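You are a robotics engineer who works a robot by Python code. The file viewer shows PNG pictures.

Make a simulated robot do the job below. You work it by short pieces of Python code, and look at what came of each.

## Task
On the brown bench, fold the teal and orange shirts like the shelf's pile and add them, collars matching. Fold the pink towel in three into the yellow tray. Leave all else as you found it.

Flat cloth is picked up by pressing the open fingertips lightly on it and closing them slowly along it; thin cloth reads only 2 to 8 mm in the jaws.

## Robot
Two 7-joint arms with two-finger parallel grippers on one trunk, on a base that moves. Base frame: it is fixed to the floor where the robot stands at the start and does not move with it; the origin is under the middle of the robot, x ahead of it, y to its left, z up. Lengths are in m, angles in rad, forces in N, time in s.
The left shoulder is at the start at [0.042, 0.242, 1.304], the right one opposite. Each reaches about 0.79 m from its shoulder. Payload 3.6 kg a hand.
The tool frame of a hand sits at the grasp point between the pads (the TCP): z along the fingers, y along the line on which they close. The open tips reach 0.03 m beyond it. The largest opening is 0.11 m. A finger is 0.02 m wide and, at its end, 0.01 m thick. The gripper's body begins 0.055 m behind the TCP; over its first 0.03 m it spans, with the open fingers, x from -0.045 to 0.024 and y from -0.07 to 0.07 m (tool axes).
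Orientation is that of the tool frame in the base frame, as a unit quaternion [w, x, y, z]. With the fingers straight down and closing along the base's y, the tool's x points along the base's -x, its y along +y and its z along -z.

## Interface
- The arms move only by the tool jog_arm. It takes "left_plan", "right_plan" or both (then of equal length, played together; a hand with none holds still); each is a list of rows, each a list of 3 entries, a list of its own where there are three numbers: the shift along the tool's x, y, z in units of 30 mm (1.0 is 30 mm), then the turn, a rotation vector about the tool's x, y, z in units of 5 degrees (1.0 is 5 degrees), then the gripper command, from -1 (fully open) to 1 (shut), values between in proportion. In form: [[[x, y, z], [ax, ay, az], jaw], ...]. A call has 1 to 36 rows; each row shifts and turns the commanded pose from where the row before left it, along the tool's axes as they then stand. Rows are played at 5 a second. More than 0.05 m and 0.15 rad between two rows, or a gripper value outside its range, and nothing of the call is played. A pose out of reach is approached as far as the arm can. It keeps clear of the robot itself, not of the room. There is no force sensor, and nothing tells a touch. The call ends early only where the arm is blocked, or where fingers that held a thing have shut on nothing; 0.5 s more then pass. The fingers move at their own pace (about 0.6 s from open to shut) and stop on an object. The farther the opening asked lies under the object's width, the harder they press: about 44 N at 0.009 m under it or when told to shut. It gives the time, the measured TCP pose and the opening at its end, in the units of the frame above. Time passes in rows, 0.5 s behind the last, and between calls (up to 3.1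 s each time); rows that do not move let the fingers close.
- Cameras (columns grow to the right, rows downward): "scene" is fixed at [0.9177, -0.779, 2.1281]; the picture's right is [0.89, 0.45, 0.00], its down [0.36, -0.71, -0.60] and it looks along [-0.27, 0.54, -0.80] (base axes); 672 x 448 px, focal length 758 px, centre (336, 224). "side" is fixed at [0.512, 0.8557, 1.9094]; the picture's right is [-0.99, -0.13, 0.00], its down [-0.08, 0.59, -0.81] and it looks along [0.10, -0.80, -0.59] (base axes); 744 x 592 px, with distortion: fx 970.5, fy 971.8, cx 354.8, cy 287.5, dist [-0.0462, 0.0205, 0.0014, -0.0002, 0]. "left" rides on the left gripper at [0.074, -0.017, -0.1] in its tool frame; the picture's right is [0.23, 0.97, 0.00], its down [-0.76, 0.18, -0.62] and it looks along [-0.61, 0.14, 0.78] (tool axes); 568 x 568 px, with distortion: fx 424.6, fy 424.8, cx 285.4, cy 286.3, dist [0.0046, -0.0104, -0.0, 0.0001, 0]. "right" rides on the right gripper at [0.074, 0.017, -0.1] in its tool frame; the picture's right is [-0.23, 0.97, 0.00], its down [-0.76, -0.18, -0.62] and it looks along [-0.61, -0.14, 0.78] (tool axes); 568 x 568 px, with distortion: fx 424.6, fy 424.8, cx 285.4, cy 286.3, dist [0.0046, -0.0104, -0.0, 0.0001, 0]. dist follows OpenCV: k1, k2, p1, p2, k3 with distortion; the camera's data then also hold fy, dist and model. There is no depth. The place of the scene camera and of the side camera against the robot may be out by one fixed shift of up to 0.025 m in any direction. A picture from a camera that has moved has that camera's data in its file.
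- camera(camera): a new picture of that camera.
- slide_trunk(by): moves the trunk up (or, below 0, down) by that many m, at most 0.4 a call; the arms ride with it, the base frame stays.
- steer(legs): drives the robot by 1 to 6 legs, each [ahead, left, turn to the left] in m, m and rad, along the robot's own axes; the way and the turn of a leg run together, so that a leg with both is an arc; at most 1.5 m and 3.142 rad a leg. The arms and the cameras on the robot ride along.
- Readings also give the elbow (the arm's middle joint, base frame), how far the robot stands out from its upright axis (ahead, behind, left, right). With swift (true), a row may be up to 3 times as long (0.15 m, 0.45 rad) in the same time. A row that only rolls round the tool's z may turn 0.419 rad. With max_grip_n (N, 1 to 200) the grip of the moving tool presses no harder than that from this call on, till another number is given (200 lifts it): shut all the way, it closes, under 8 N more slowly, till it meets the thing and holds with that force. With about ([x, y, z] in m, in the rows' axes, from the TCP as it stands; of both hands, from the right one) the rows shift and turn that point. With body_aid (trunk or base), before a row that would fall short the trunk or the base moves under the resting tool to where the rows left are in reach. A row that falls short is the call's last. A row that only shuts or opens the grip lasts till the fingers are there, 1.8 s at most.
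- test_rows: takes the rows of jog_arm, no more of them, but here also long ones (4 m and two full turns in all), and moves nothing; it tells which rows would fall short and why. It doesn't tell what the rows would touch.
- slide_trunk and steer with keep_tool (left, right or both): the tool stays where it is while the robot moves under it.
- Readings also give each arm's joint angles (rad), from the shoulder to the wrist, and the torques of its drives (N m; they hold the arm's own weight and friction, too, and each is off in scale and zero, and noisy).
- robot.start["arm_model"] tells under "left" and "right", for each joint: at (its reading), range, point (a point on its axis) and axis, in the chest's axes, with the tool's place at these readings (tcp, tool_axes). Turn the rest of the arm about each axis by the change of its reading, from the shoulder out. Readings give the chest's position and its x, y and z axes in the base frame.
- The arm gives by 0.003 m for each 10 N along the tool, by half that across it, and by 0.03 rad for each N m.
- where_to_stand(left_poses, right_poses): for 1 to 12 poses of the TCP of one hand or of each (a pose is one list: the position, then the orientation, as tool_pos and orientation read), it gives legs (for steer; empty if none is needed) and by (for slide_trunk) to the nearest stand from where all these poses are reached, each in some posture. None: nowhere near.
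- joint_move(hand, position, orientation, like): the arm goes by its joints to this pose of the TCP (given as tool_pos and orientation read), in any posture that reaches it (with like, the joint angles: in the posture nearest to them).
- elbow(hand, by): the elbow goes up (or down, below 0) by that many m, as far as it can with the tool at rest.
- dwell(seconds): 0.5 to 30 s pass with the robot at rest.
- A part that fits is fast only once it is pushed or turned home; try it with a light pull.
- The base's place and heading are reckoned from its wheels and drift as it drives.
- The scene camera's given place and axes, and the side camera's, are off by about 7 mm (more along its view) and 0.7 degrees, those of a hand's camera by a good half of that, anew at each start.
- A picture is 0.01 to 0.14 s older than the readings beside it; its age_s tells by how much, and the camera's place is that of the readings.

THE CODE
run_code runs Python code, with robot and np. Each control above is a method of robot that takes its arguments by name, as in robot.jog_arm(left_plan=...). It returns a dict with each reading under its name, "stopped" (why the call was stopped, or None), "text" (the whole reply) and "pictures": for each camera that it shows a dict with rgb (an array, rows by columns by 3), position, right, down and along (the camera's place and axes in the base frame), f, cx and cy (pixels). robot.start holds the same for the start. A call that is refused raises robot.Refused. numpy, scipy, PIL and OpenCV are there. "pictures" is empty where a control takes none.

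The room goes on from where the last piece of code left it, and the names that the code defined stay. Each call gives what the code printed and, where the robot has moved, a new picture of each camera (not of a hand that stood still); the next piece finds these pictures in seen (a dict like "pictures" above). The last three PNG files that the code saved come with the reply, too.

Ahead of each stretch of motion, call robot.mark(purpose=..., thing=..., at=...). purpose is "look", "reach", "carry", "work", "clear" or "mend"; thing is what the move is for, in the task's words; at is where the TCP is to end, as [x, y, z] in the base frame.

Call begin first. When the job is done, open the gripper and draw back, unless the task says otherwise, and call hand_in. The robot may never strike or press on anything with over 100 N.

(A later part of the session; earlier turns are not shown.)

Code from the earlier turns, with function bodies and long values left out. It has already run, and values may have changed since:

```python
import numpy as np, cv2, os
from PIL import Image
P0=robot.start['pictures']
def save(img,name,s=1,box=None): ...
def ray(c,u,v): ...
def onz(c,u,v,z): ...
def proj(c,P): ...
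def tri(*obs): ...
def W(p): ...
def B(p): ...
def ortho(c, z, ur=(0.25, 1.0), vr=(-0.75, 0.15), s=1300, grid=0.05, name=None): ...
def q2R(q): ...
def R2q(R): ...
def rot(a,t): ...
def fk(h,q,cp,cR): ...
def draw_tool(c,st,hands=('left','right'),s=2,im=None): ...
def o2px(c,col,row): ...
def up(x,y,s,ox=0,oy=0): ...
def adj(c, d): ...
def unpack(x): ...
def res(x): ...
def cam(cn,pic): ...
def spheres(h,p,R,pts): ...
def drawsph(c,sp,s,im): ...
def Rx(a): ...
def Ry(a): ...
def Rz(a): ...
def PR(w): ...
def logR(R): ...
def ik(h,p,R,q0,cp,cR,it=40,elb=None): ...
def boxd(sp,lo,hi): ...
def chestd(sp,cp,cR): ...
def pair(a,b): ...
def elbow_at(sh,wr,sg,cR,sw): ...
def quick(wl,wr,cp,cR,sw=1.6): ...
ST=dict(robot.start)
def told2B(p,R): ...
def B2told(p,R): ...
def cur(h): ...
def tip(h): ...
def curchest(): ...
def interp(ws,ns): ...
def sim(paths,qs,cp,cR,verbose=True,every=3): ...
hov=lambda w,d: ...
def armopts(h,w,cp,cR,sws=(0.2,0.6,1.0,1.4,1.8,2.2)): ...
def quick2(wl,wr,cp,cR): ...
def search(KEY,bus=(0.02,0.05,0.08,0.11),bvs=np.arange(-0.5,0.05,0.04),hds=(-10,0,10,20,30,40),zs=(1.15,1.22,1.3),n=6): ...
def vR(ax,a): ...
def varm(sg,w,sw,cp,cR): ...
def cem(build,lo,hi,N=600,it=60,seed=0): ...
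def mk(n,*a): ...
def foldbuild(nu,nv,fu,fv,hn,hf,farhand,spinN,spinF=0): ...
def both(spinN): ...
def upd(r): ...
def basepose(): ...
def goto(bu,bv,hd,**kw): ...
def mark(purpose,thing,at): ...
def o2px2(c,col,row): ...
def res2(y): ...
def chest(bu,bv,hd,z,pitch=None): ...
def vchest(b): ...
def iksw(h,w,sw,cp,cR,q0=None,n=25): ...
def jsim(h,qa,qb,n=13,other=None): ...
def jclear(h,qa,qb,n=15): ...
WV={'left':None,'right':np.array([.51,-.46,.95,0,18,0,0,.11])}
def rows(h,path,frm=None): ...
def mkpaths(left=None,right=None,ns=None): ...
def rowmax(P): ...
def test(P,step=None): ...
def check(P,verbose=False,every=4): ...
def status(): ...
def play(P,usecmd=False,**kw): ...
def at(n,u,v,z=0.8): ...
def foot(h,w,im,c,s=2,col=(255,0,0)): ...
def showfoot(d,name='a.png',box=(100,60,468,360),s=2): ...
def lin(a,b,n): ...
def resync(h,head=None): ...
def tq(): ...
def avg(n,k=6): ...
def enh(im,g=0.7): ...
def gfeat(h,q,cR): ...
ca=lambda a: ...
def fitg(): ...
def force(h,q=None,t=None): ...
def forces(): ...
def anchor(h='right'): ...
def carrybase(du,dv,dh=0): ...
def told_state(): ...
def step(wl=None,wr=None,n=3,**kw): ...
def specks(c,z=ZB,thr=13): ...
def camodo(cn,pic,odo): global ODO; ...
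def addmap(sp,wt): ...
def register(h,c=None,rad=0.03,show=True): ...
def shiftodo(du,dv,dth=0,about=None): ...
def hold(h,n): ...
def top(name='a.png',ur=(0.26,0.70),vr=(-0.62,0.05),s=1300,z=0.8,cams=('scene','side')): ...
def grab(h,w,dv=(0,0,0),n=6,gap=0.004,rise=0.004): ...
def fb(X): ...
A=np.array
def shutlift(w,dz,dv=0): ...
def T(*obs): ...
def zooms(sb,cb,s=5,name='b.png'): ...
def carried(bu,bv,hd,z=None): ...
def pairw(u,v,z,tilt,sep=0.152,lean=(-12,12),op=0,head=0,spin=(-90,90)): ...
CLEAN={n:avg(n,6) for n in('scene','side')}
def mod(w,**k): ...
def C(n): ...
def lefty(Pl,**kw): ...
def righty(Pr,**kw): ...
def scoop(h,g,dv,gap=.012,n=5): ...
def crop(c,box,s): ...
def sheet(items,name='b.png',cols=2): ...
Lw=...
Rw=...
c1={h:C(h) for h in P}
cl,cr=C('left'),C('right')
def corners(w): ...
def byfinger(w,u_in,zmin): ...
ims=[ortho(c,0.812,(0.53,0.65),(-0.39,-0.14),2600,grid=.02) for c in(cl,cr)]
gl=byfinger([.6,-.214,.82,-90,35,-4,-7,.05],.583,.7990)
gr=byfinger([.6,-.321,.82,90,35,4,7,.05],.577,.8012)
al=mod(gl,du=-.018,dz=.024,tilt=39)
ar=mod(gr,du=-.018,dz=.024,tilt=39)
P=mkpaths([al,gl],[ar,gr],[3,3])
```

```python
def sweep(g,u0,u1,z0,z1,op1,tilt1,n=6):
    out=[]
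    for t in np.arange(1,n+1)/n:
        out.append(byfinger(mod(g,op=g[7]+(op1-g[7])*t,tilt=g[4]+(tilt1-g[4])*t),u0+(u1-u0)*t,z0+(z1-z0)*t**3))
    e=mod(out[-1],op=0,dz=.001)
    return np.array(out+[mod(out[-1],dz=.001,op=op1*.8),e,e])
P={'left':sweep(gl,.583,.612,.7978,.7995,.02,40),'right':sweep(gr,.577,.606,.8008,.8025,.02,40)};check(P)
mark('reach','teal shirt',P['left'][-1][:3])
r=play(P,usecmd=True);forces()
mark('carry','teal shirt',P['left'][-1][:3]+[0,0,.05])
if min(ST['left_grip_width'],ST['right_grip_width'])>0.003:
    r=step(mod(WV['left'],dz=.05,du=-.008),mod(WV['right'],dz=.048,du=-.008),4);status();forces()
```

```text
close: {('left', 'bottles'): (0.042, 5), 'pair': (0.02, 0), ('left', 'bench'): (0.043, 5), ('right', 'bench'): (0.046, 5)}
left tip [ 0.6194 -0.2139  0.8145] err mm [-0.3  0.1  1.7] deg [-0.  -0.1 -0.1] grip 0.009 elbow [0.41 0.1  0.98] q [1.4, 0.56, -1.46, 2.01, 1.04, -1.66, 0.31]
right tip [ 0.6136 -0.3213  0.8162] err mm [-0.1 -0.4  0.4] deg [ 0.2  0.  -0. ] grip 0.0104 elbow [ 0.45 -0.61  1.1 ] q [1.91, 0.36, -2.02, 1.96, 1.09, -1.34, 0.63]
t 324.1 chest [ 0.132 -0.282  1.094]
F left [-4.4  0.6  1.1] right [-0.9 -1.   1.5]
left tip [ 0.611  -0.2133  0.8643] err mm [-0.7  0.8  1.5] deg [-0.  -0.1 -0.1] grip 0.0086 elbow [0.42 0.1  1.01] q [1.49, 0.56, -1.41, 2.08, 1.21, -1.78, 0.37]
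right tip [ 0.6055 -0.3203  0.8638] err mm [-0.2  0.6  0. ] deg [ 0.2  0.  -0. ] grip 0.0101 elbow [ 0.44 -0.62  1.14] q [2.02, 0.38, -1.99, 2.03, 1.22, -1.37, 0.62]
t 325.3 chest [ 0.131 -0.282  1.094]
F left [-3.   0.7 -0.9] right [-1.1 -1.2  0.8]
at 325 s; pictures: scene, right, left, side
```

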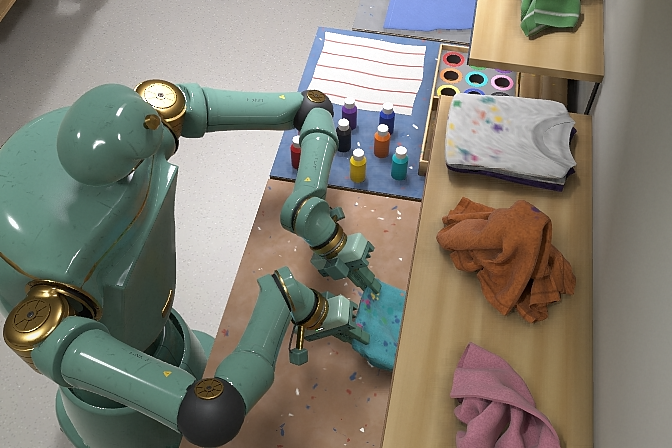

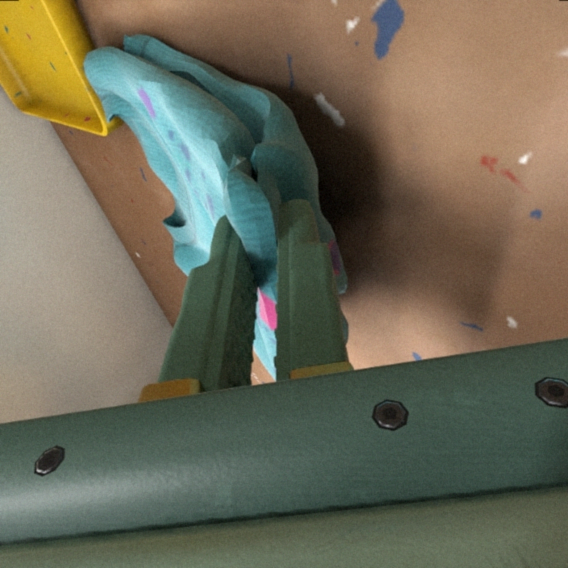

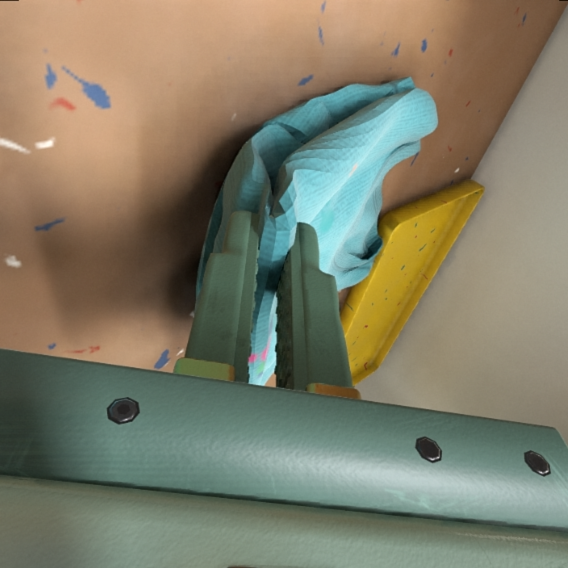

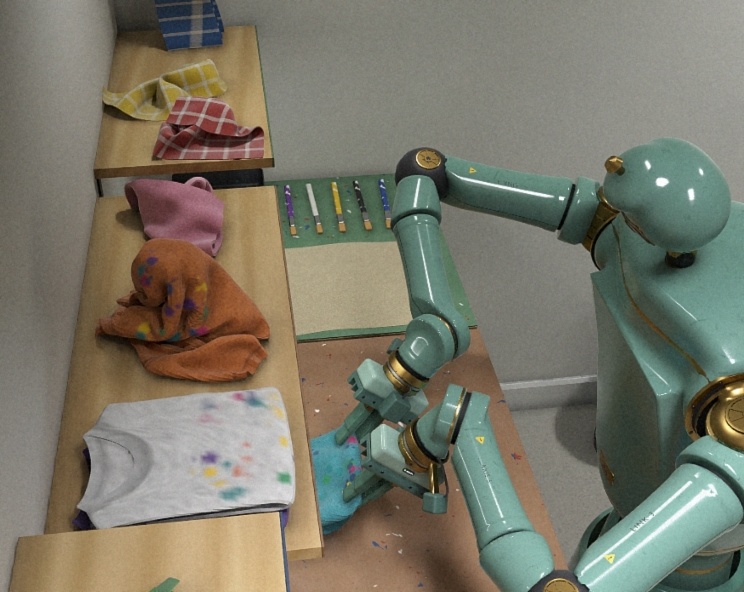

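```python
print({k:v for k,v in ST.items() if 'stand' in k or 'ahead' in k or 'out' in k}, list(ST.keys()))
ims=[ortho(C(n),1.163,(0.64,0.96),(-0.20,0.12),2000,grid=.02) for n in('scene','side')]
Image.fromarray(np.hstack(ims)).save('a.png')
print(robot.start['text'][:1500])
```

```text
{'stands out': [0.58, 0.33, 0.45, 0.4], "left joints allow a turn about the tool's z of": [3.84, -3.491], "right joints allow a turn about the tool's z of": [3.491, -4.014], 'left hand out of reach, approached as far as the arm can': 'row 15 (row 15: joint 4 at its end (1 is at the shoulder); short by 0.006 m and 0.0 rad)'} ['stopped', 'text', 'time', 'left_tool_pos', 'left_orientation', 'left_grip_width', 'left_joint angles', 'left_joint torques', 'left_elbow', 'right_tool_pos', 'right_orientation', 'right_grip_width', 'right_joint angles', 'right_joint torques', 'right_elbow', 'trunk travel left (down, up)', 'robot x, y, heading', 'stands out', 'chest position', 'chest axes', 'pictures', 'arm_model', "left joints allow a turn about the tool's z of", "right joints allow a turn about the tool's z of", 'stopped in row 9 (right hand)', 'stopped in row 6 (right hand)', 'stopped in row 3 (right hand)', 'stopped in row 6 (left hand)', 'left hand out of reach, approached as far as the arm can']
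time: 0.0
left_tool_pos: [0.5464, 0.1562, 1.2995]
left_orientation: [-0.003, 0.001, 1.0, 0.003]
left_grip_width: 0.1102
left_joint angles: [1.995, 0.358, -1.587, 1.082, 2.674, -2.32, 1.606]
left_joint torques: [23.1, 0.79, 5.44, -0.46, -0.07, 0.0, -0.04]
left_elbow: [0.3249, 0.324, 1.4111]
right_tool_pos: [0.3217, -0.2548, 1.3816]
right_orientation: [-0.004, -0.001, 1.0, -0.002]
right_grip_width: 0.1102
right_joint angles: [-0.143, 2.358, 0.78, 1.941, -1.36, 2.018, -3.007]
right_joint torques: [7.01, 4.78, 3.94, -4.03, 0.0, 0.22, 0.07]
right_elbow: [0.111, -0.4481, 1.5301]
trunk travel left (down, up): [-0.418, 0.345]
robot x, y, heading: [-0.0012, 0.0048, -0.005]
stands out: [0.6, 0.27, 0.39, 0.52]
chest position: [0.0228, -0.0001, 1.305]
chest axes: [[0.998, 0.0, -0.0629], [0.0, 1.0, 0.0001], [0.0629, -0.0001, 0.998]]
at 325 s; pictures: a.png
```

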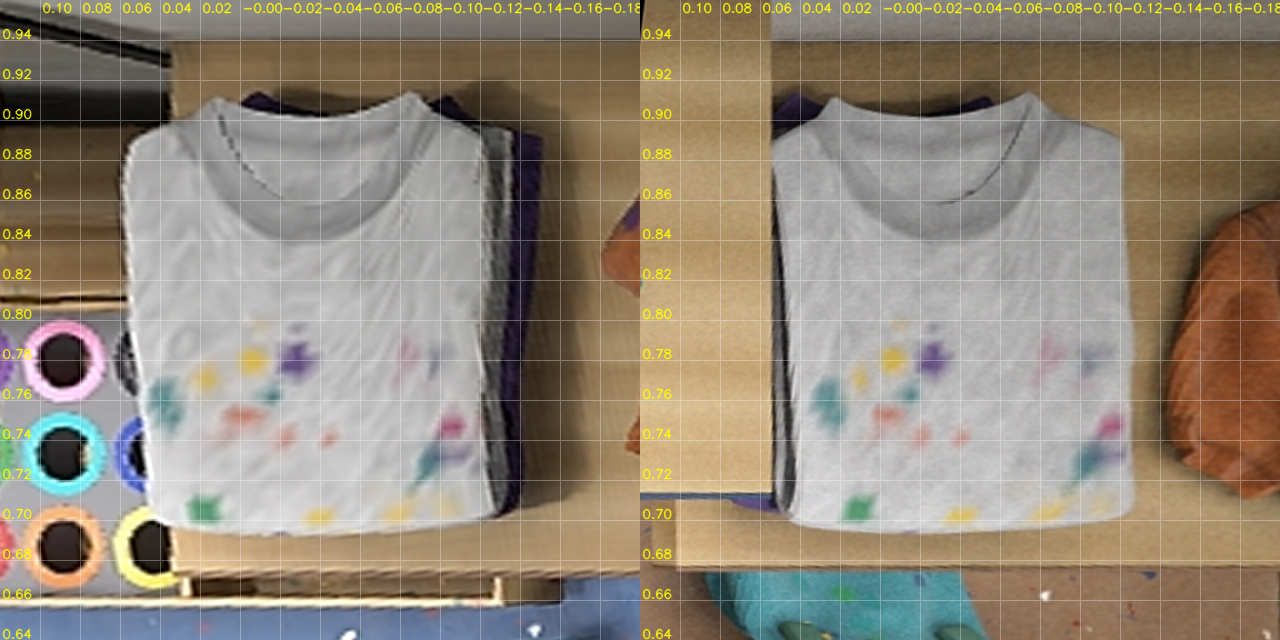

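```python
cs=C('scene');cs['rgb']=CLEAN['scene'];cd=C('side');cd['rgb']=CLEAN['side']
sheet([(cs,(0,280,260,448),3),(cd,(484,424,744,592),3)])
for z in(0.05,0.1,0.15,0.2,0.3): print(z,B(onz(cs,143,355,z)).round(3),B(onz(cd,653,578,z)).round(3))
c0=cam('scene',P0['scene']);c0d=cam('side',P0['side'])
save(np.hstack([cv2.resize(P0['scene']['rgb'],(888,592)),P0['side']['rgb']]),'a.png',1)
```

```text
0.05 [-0.088 -0.069  0.05 ] [-0.151 -0.591  0.05 ]
0.1 [-0.07  -0.091  0.1  ] [-0.127 -0.556  0.1  ]
0.15 [-0.051 -0.113  0.15 ] [-0.103 -0.522  0.15 ]
0.2 [-0.032 -0.135  0.2  ] [-0.08  -0.487  0.2  ]
0.3 [ 0.005 -0.18   0.3  ] [-0.032 -0.418  0.3  ]
at 325 s; pictures: b.png, a.png
```

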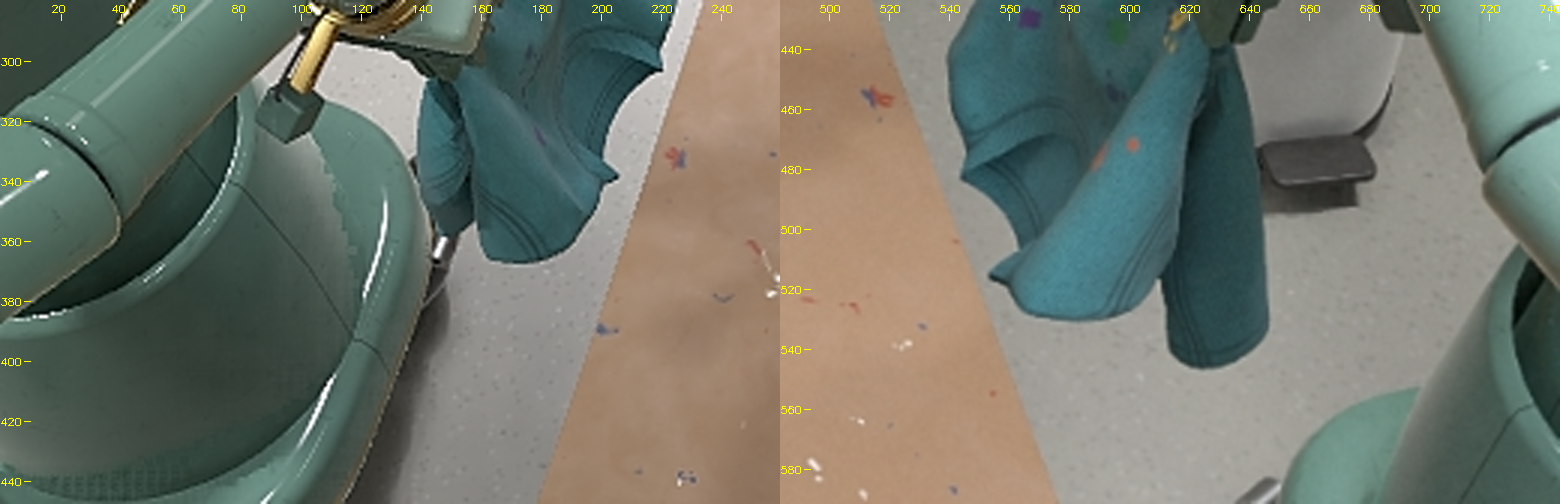

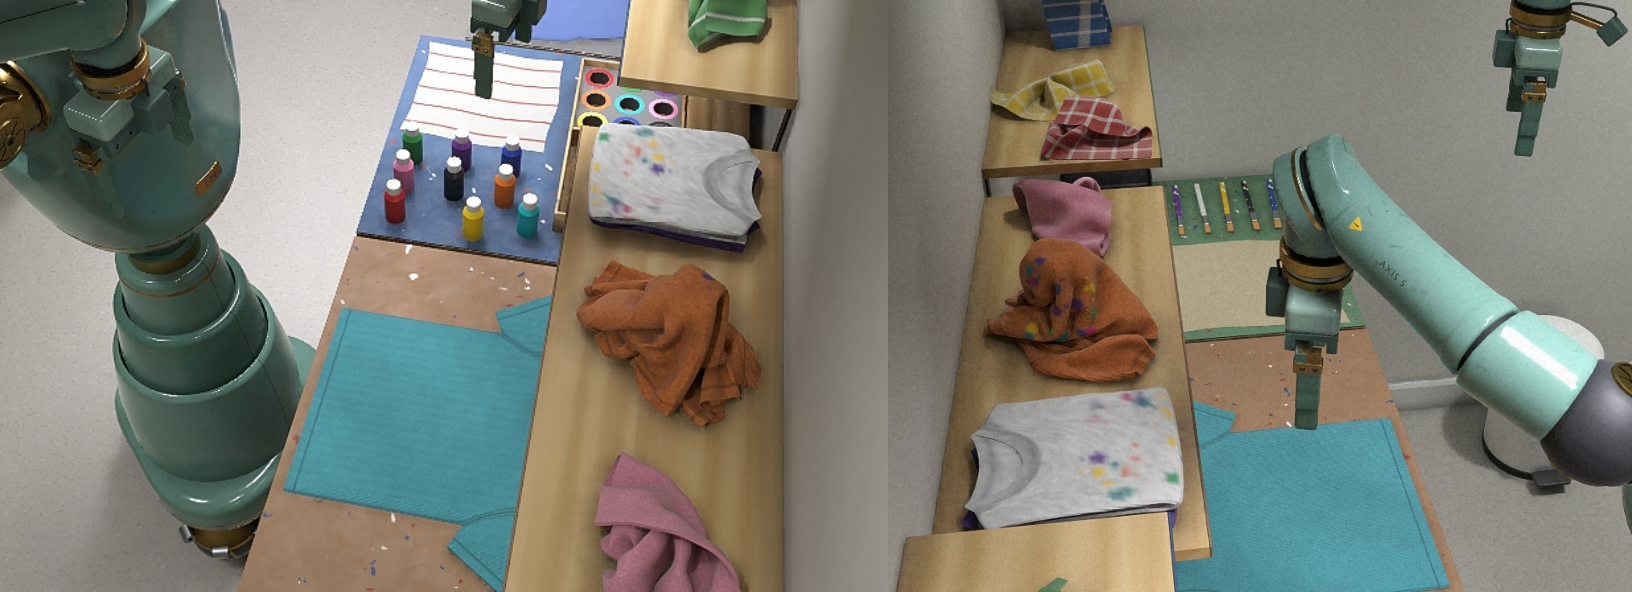

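```python
def pw(u,v,z,tilt,op=0,sep=.107,ln=4,hd=7):
    return A([u+.003,v+sep/2,z-.001,-90,tilt,-ln,-hd,op]),A([u-.003,v-sep/2,z,90,tilt,ln,hd,op])
seq=[pw(.575,-.2675,.94,44),pw(.545,-.2675,1.03,50)]
P=mkpaths([s[0] for s in seq],[s[1] for s in seq],[4,5]);print(rowmax(P));q=check(P,True,4)
cpA,cRA=chest(.043,-.278,0,1.41)
Pq={h:np.array([mod(P[h][-1],dz=.316)]) for h in P};q=sim(Pq,q,cpA,cRA,True,1)
cpB,cRB=chest(.11,-.036,0,1.41)
seq2=[pw(.612,-.036,1.346,50),pw(.83,-.036,1.35,62),pw(.82,-.036,1.30,64),pw(.775,-.036,1.23,70),pw(.735,-.036,1.18,76),pw(.66,-.036,1.185,78)]
P2={h:interp([s[i] for s in seq2],[8,3,4,4,4]) for i,h in enumerate(('left','right'))};sim(P2,q,cpB,cRB,True,4);
```

```text
{'left': (np.float64(0.027), np.float64(0.027)), 'right': (np.float64(0.027), np.float64(0.027))}
0  l q[ 1.5  0.6 -1.4  2.1  1.2 -1.8  0.4] e0.000 el[0.42 0.1  1.01] d0.35 r q[ 2.   0.4 -2.   2.   1.2 -1.4  0.6] e0.000 el[ 0.44 -0.62  1.15] d0.36
4  l q[ 1.7  0.6 -1.4  2.3  1.5 -2.1  0.6] e0.000 el[0.43 0.1  1.06] d0.30 r q[ 2.3  0.4 -1.9  2.2  1.4 -1.5  0.8] e0.000 el[ 0.42 -0.62  1.21] d0.32
8  l q[ 1.9  0.6 -1.3  2.4  1.7 -2.2  0.8] e0.000 el[0.43 0.1  1.12] d0.28 r q[ 2.4  0.4 -1.8  2.3  1.6 -1.6  0.8] e0.000 el[ 0.39 -0.63  1.26] d0.30
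close: {'pair': (0.021, 0)}
0  l q[ 1.6  0.5 -1.3  2.1  1.5 -2.   0.5] e0.000 el[0.37 0.1  1.41] d0.34 r q[ 2.2  0.4 -1.9  2.1  1.5 -1.4  0.6] e0.000 el[ 0.34 -0.63  1.56] d0.34
close: {'pair': (0.022, 0)}
0  l q[ 1.6  0.5 -1.3  2.1  1.5 -2.   0.5] e0.000 el[0.44 0.33 1.41] d0.35 r q[ 2.2  0.5 -1.9  2.1  1.5 -1.4  0.6] e0.000 el[ 0.4  -0.4   1.55] d0.35
4  l q[ 1.5  0.4 -1.2  1.6  1.1 -1.6 -0. ] e0.000 el[0.45 0.29 1.38] d0.46 r q[ 2.   0.4 -1.9  1.6  1.2 -1.2  0.2] e0.000 el[ 0.44 -0.37  1.51] d0.46
8  l q[ 1.5  0.3 -1.2  1.3  0.9 -1.3 -0.2] e0.000 el[0.46 0.27 1.38] d0.51 r q[ 1.9  0.3 -1.9  1.3  1.1 -1.   0.1] e0.000 el[ 0.45 -0.34  1.48] d0.51
12  l q[ 1.3  0.4 -1.3  1.5  0.6 -1.2 -0. ] e0.000 el[0.44 0.29 1.32] d0.48 r q[ 1.7  0.4 -1.9  1.5  0.7 -1.1  0.4] e0.000 el[ 0.45 -0.36  1.43] d0.48
16  l q[ 1.1  0.4 -1.4  1.6  0.2 -1.2  0.2] e0.000 el[0.41 0.3  1.27] d0.45 r q[ 1.5  0.4 -1.9  1.7  0.4 -1.3  0.7] e0.000 el[ 0.45 -0.37  1.37] d0.45
20  l q[ 1.   0.5 -1.4  1.9  0.1 -1.4  0.3] e0.000 el[0.38 0.32 1.23] d0.41 r q[ 1.4  0.4 -1.9  1.9  0.3 -1.6  0.8] e0.000 el[ 0.44 -0.39  1.33] d0.40
22  l q[ 0.9  0.5 -1.4  2.   0.  -1.5  0.4] e0.000 el[0.37 0.33 1.22] d0.38 r q[ 1.4  0.5 -1.9  2.   0.3 -1.7  0.9] e0.000 el[ 0.43 -0.39  1.32] d0.38
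close: {'pair': (0.021, 20), ('left', 'shelf'): (0.032, 17), ('right', 'shelf'): (0.037, 17)}
at 325 s; pictures: none, as the robot has not moved
```

```python
seq=[pw(.572,-.2675,.94,42),pw(.54,-.2675,1.04,44)]
P=mkpaths([s[0] for s in seq],[s[1] for s in seq],[4,5]);check(P)
mark('carry','teal shirt',seq[-1][0][:3])
r=play(P,usecmd=True);forces()
zooms((280,330,470,520),(260,240,440,400),4)
```

```text
close: {'pair': (0.021, 1)}
left tip [ 0.5429 -0.2137  1.041 ] err mm [-0.2  0.3  1.9] deg [-0.1 -0.2 -0. ] grip 0.0086 elbow [0.43 0.1  1.14] q [1.98, 0.56, -1.31, 2.3, 1.85, -2.11, 0.74]
right tip [ 0.5368 -0.3209  1.0396] err mm [-0.1  0.1 -0.3] deg [ 0.1  0.1 -0.1] grip 0.0101 elbow [ 0.38 -0.63  1.26] q [2.46, 0.44, -1.78, 2.24, 1.75, -1.55, 0.68]
t 327.7 chest [ 0.131 -0.282  1.094]
F left [-1.3  1.5 -2.2] right [-0.7 -1.  -0.2]
at 328 s; pictures: scene, right, left, side, b.png
```

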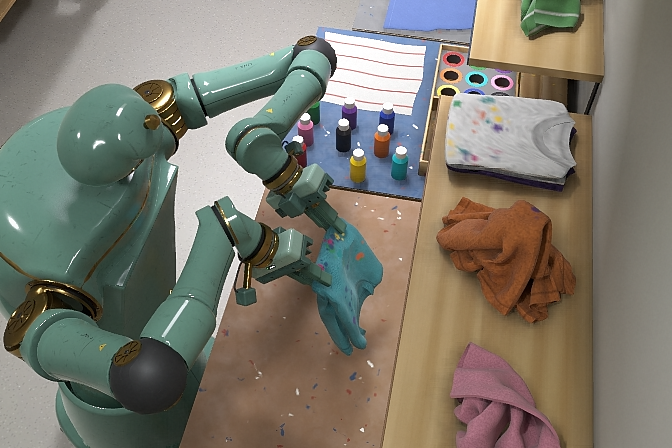

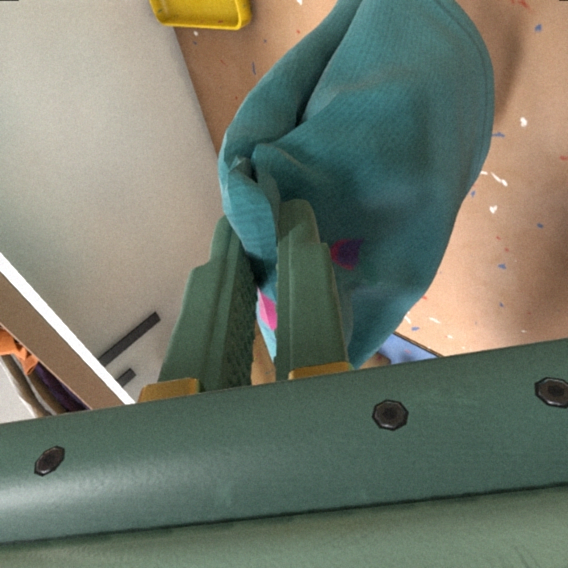

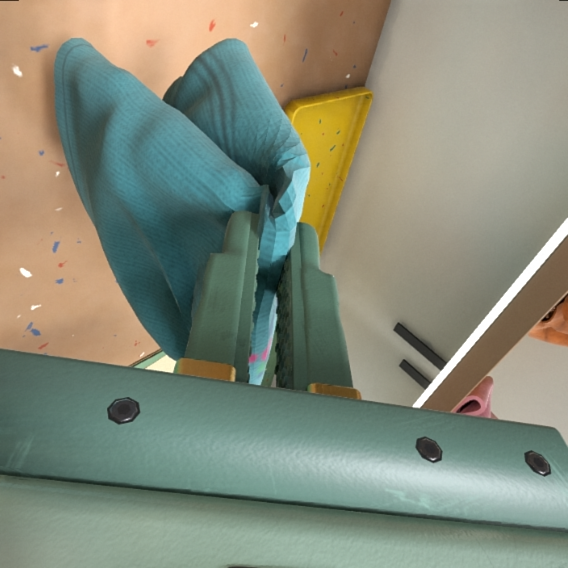

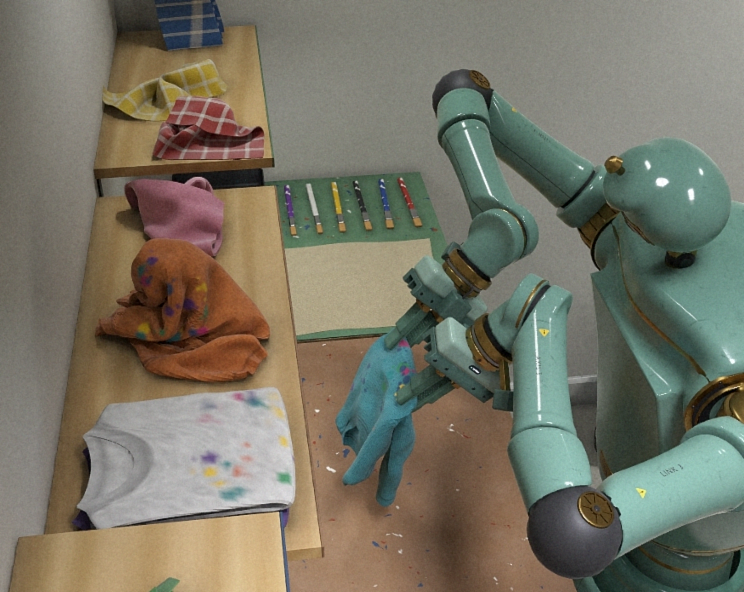

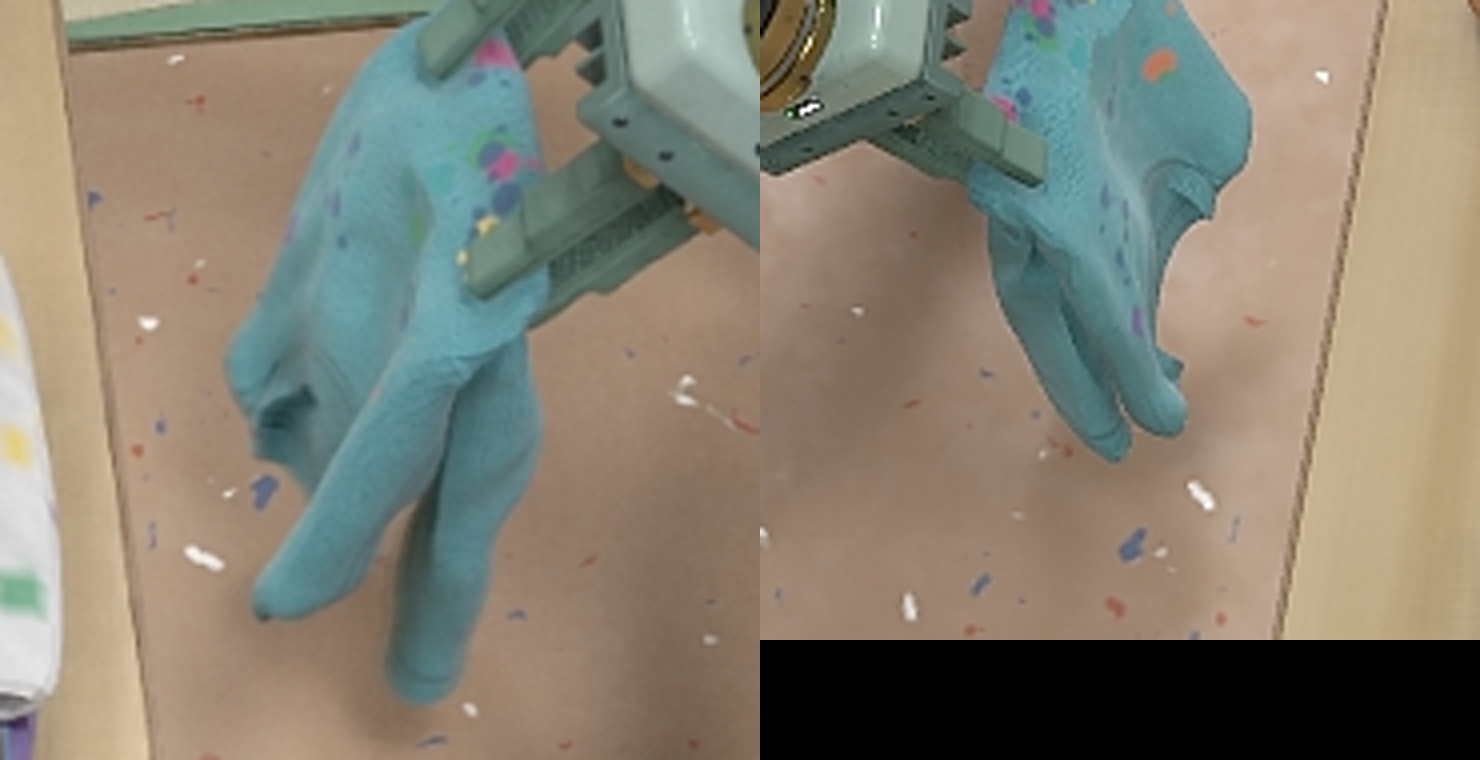

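```python
print('hem L',T(('side',386,505),('left',75,40)))
print('shoulder L',T(('side',346,483),('left',232,40)),T(('side',346,483),('scene',382,277)))
print('hem R',T(('scene',349,355),('right',430,-5)),'shoulder R',T(('scene',365,347),('side',337,424)))
print('collar tip L',T(('side',346,485),('scene',373,294)))
```

```text
hem L (array([ 0.557, -0.214,  0.844]), [0.002, 0.002])
shoulder L (array([ 0.615, -0.193,  0.918]), [0.0001, 0.0001]) (array([ 0.617, -0.204,  0.906]), [0.0026, 0.0026])
hem R (array([ 0.584, -0.337,  0.836]), [0.0051, 0.0051]) shoulder R (array([ 0.611, -0.343,  0.881]), [0.0009, 0.0009])
collar tip L (array([ 0.609, -0.227,  0.876]), [0.002, 0.002])
at 328 s; pictures: none, as the robot has not moved
```

```python
mark('carry','teal shirt',[.61,0.018,1.37])
r=upd(robot.slide_trunk(by=0.33))
for h in WV: resync(h)
status()
u,v,h=basepose();r=carrybase(0.115-u,-0.040-v,-h)
for h in WV: resync(h)
status();print(WV)
```

```text
left tip [ 0.5426 -0.2137  1.3694] err mm [-0. -0.  0.] deg [0. 0. 0.] grip 0.0086 elbow [0.34 0.1  1.5 ] q [1.86, 0.56, -1.52, 2.03, 1.65, -1.72, 0.38]
right tip [ 0.537  -0.3205  1.3691] err mm [-0. -0. -0.] deg [0. 0. 0.] grip 0.0101 elbow [ 0.32 -0.63  1.56] q [2.11, 0.43, -1.79, 1.99, 1.64, -1.45, 0.42]
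t 332.8 chest [ 0.051 -0.281  1.423]
base [ 0.114 -0.041 -0.063]
left tip [0.6128 0.0308 1.3707] err mm [ 0. -0.  0.] deg [0. 0. 0.] grip 0.0086 elbow [0.41 0.34 1.5 ] q [1.87, 0.56, -1.52, 2.03, 1.66, -1.72, 0.38]
right tip [ 0.6086 -0.0767  1.3699] err mm [-0.  0. -0.] deg [0. 0. 0.] grip 0.0101 elbow [ 0.4  -0.39  1.56] q [2.11, 0.43, -1.79, 1.98, 1.66, -1.46, 0.41]
t 335.4 chest [ 0.122 -0.043  1.423]
{'left': array([  0.61282399,   0.03082799,   1.3707494 , -89.83618644,  43.95178647,  -3.78556607,  -6.48433798,   0.        ]), 'right': array([ 0.60855787, -0.07669174,  1.36994133, 90.19604642, 43.90762068,  4.09198428,  7.51566202,  0.        ])}
at 336 s; pictures: scene, right, left, side
```

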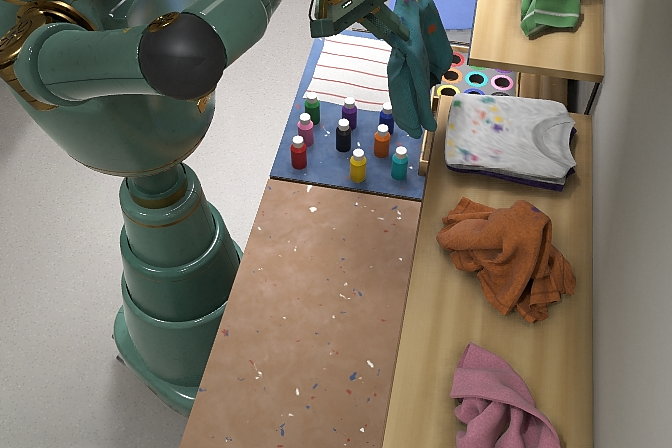

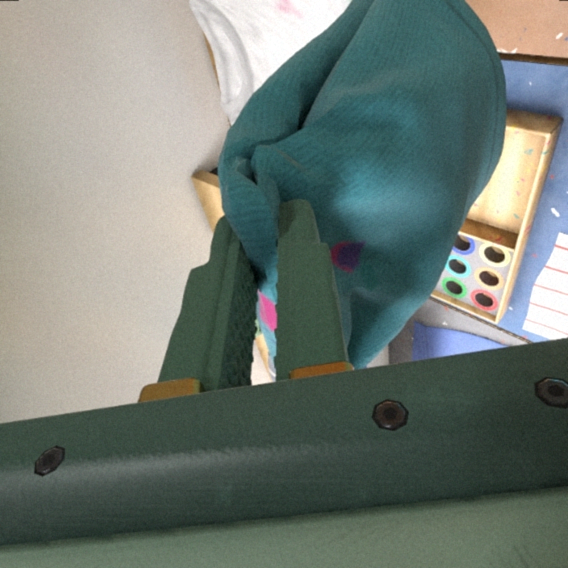

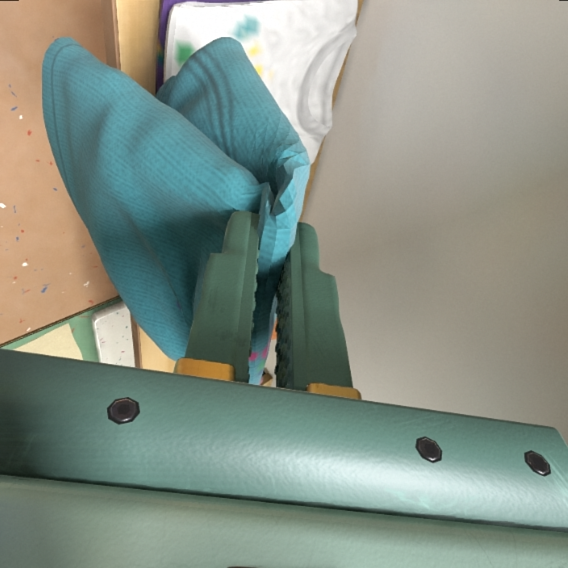

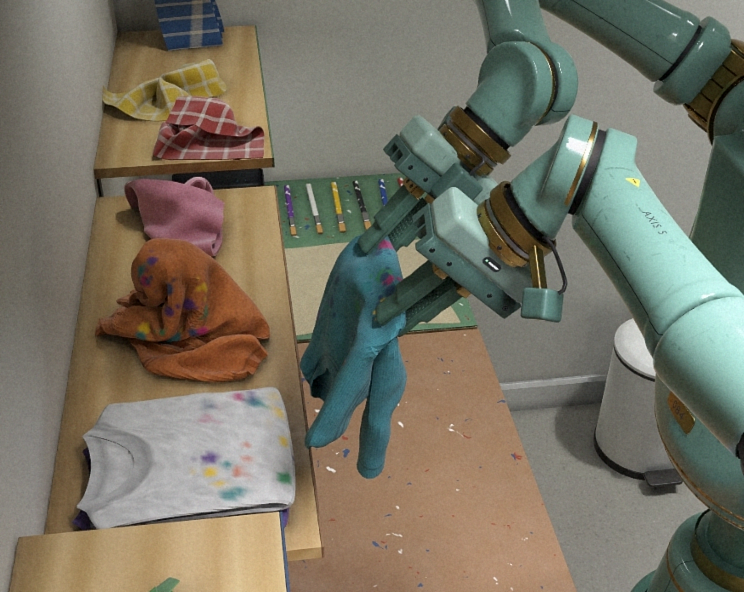

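```python
register('left')
cl,cr,cd,cs=C('left'),C('right'),C('side'),C('scene')
print('hem L',T((cd,370,477),(cl,62,38)),'hem R',T((cs,417,137),(cr,440,-8)))
print('green spot: L cam vs fixed',B(onz(cl,184,51,1.161)).round(3),T((cd,284,478),(cs,459,104)))
print('teal spot',B(onz(cl,249,27,1.163)).round(3),T((cd,232,493),(cs,486,101)))
print('yellow on teal',T((cd,376,312),(cs,412,-1)))
im=cv2.resize(cd['rgb'],None,fx=3,fy=3,interpolation=cv2.INTER_CUBIC)
for h in WV: foot(h,mod(WV[h],op=ST[h+'_grip_width']),im,cd,3,(255,255,0))
Image.fromarray(im[450:1500,850:1700]).save('a.png')
```

```text
left n 8 / 21 true-told at tip (u,v,rot,z) [ 2.8  0.4 -0.6  2.9] sd [2.2 3.  3.8 2.9] rms 0.61
hem L (array([0.62 , 0.033, 1.176]), [0.0001, 0.0001]) hem R (array([ 0.647, -0.091,  1.178]), [0.0001, 0.0001])
green spot: L cam vs fixed [0.71  0.015 1.161] (array([0.707, 0.014, 1.166]), [0.0019, 0.0019])
teal spot [0.767 0.03  1.163] (array([0.757, 0.029, 1.167]), [0.0014, 0.0014])
yellow on teal (array([0.612, 0.016, 1.372]), [0.0039, 0.0039])
at 337 s; pictures: a.png
```

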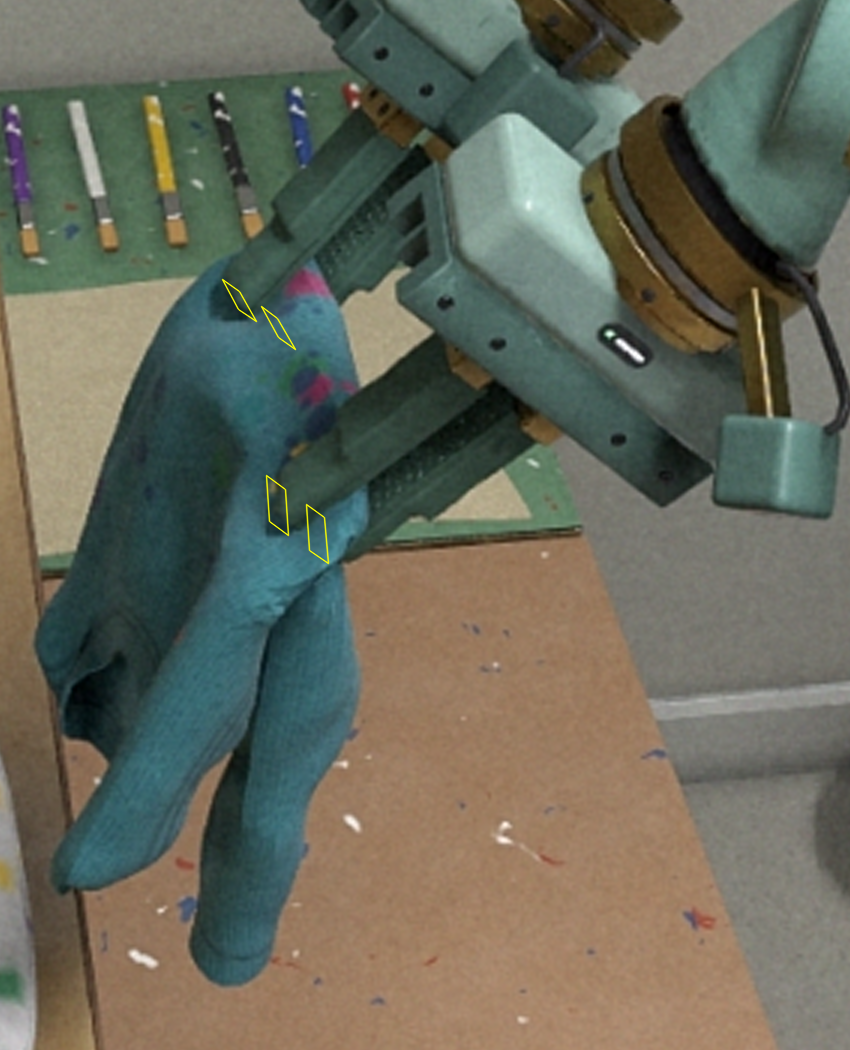

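```python
PV=-0.033
seq=[pw(.70,PV+.004,1.39,48),pw(.868,PV,1.378,56)]
P=mkpaths([s[0] for s in seq],[s[1] for s in seq],[5,8]);print(rowmax(P));check(P,True,12)
mark('carry','teal shirt',seq[-1][0][:3])
r=play(P);forces()
zooms((40,200,330,540),(430,0,640,200),3)
```

```text
{'left': (np.float64(0.027), np.float64(0.023)), 'right': (np.float64(0.027), np.float64(0.023))}
0  l q[ 1.9  0.6 -1.5  2.   1.6 -1.7  0.4] e0.000 el[0.41 0.34 1.5 ] d0.37 r q[ 2.1  0.4 -1.8  2.   1.7 -1.5  0.4] e0.000 el[ 0.4  -0.39  1.56] d0.38
12  l q[ 1.7  0.1 -1.4  0.8  1.2 -1.1 -0.5] e0.000 el[0.45 0.21 1.45] d0.57 r q[ 1.8  0.1 -1.7  0.8  1.4 -1.  -0.4] e0.000 el[ 0.45 -0.28  1.48] d0.57
close: {'pair': (0.022, 2)}
left tip [0.8714 0.0213 1.3758] err mm [ 0.5  0.9 -1.1] deg [ 0.   0.2 -0.2] grip 0.0086 elbow [0.45 0.21 1.45] q [1.66, 0.13, -1.39, 0.82, 1.24, -1.08, -0.54]
right tip [ 0.8653 -0.0862  1.3771] err mm [ 0.3  0.3 -0.9] deg [-0.1 -0.   0.1] grip 0.0101 elbow [ 0.45 -0.29  1.48] q [1.78, 0.1, -1.69, 0.83, 1.4, -0.97, -0.44]
t 340.1 chest [ 0.122 -0.042  1.423]
F left [-1.9 -2.3 -2. ] right [-2.5 -0.9 -0.8]
at 341 s; pictures: scene, right, left, side, b.png
```

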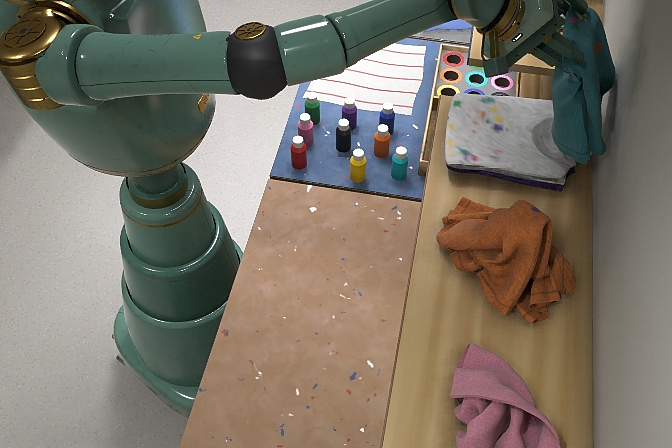

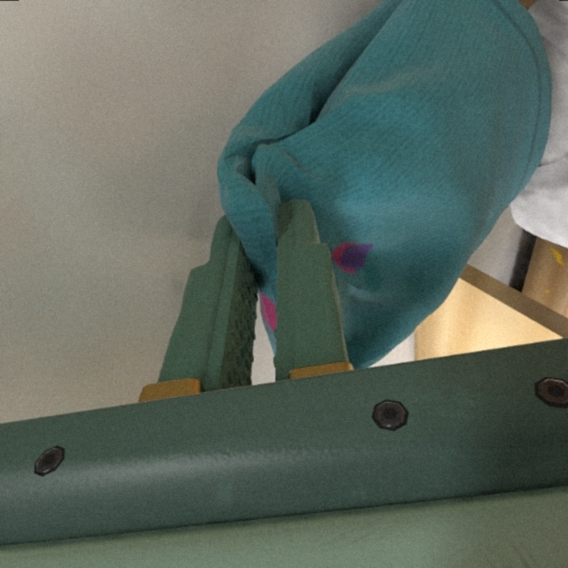

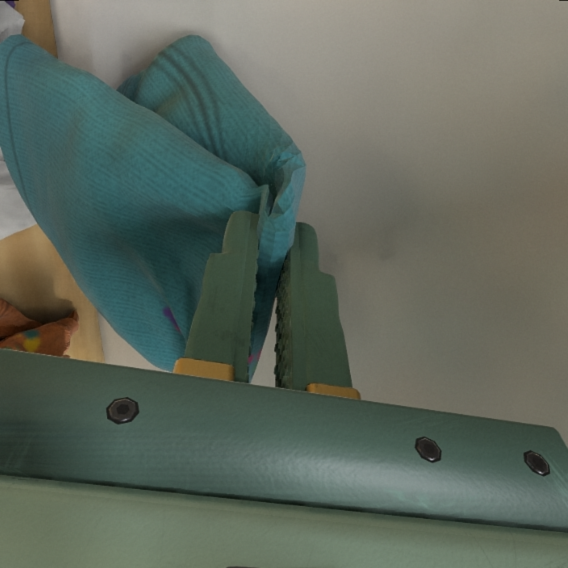

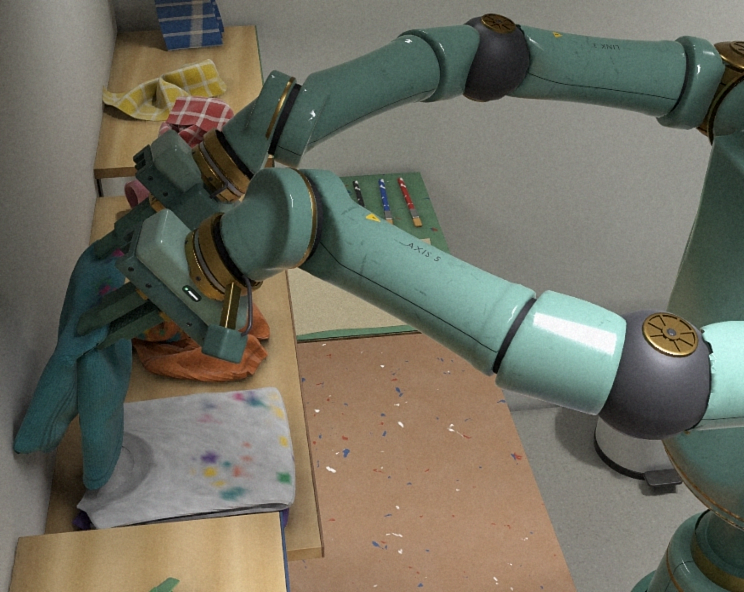

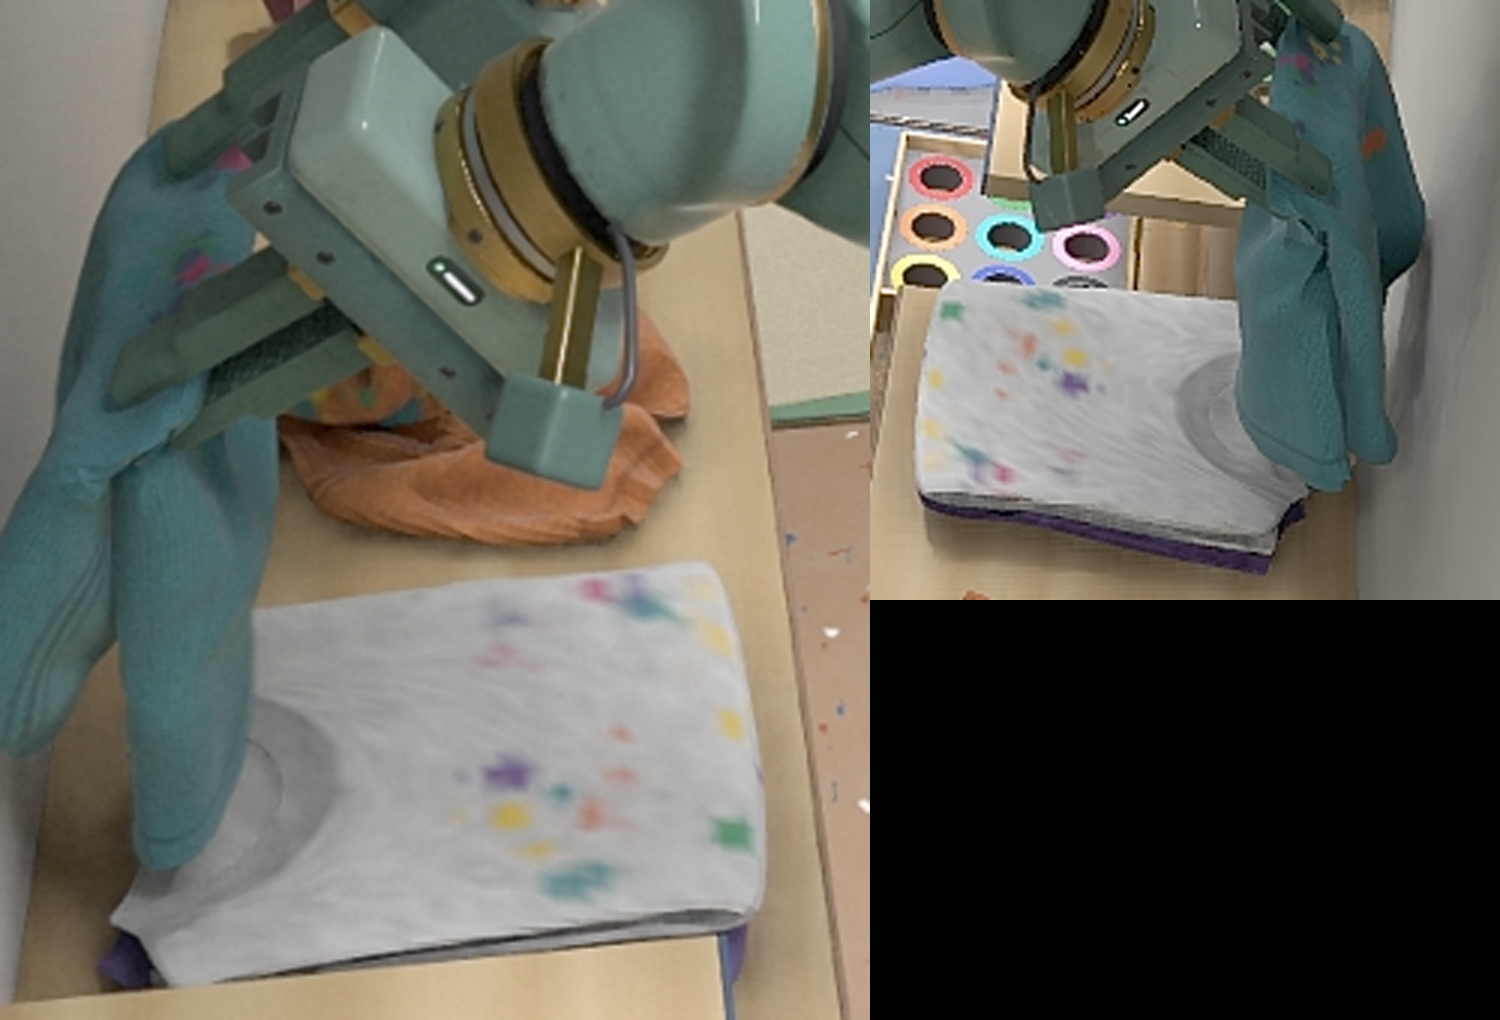

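```python
seq=[pw(.881,PV,1.358,61),pw(.85,PV,1.326,63),pw(.80,PV,1.275,67),pw(.76,PV,1.226,72)]
P=mkpaths([s[0] for s in seq],[s[1] for s in seq],[3,3,4,4]);print(rowmax(P));check(P,True,13)
mark('carry','teal shirt',seq[-1][0][:3])
r=play(P,usecmd=True);forces()
zooms((40,300,340,540),(400,20,640,200),3)
```

```text
{'left': (np.float64(0.022), np.float64(0.038)), 'right': (np.float64(0.022), np.float64(0.038))}
0  l q[ 1.6  0.1 -1.4  0.8  1.2 -1.  -0.5] e0.000 el[0.45 0.21 1.45] d0.57 r q[ 1.8  0.1 -1.7  0.8  1.4 -0.9 -0.4] e0.000 el[ 0.45 -0.28  1.48] d0.57
13  l q[ 1.2  0.4 -1.5  1.6  0.3 -1.2  0.3] e0.000 el[0.42 0.3  1.33] d0.46 r q[ 1.5  0.4 -1.8  1.6  0.4 -1.3  0.6] e0.000 el[ 0.44 -0.37  1.38] d0.46
close: {'pair': (0.022, 11)}
left tip [0.7627 0.0207 1.2241] err mm [-0.3  0.3 -0.9] deg [-0.2  0.  -0. ] grip 0.0086 elbow [0.42 0.31 1.33] q [1.25, 0.44, -1.52, 1.61, 0.34, -1.21, 0.32]
right tip [ 0.7575 -0.0861  1.2261] err mm [0.5 0.2 0.1] deg [ 0.  -0.2  0.2] grip 0.0101 elbow [ 0.44 -0.37  1.38] q [1.48, 0.37, -1.83, 1.61, 0.42, -1.25, 0.59]
t 344.3 chest [ 0.122 -0.042  1.423]
F left [-4.5 -0.1 -1.2] right [-2.6 -1.   0.2]
at 344 s; pictures: scene, right, left, side, b.png
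```

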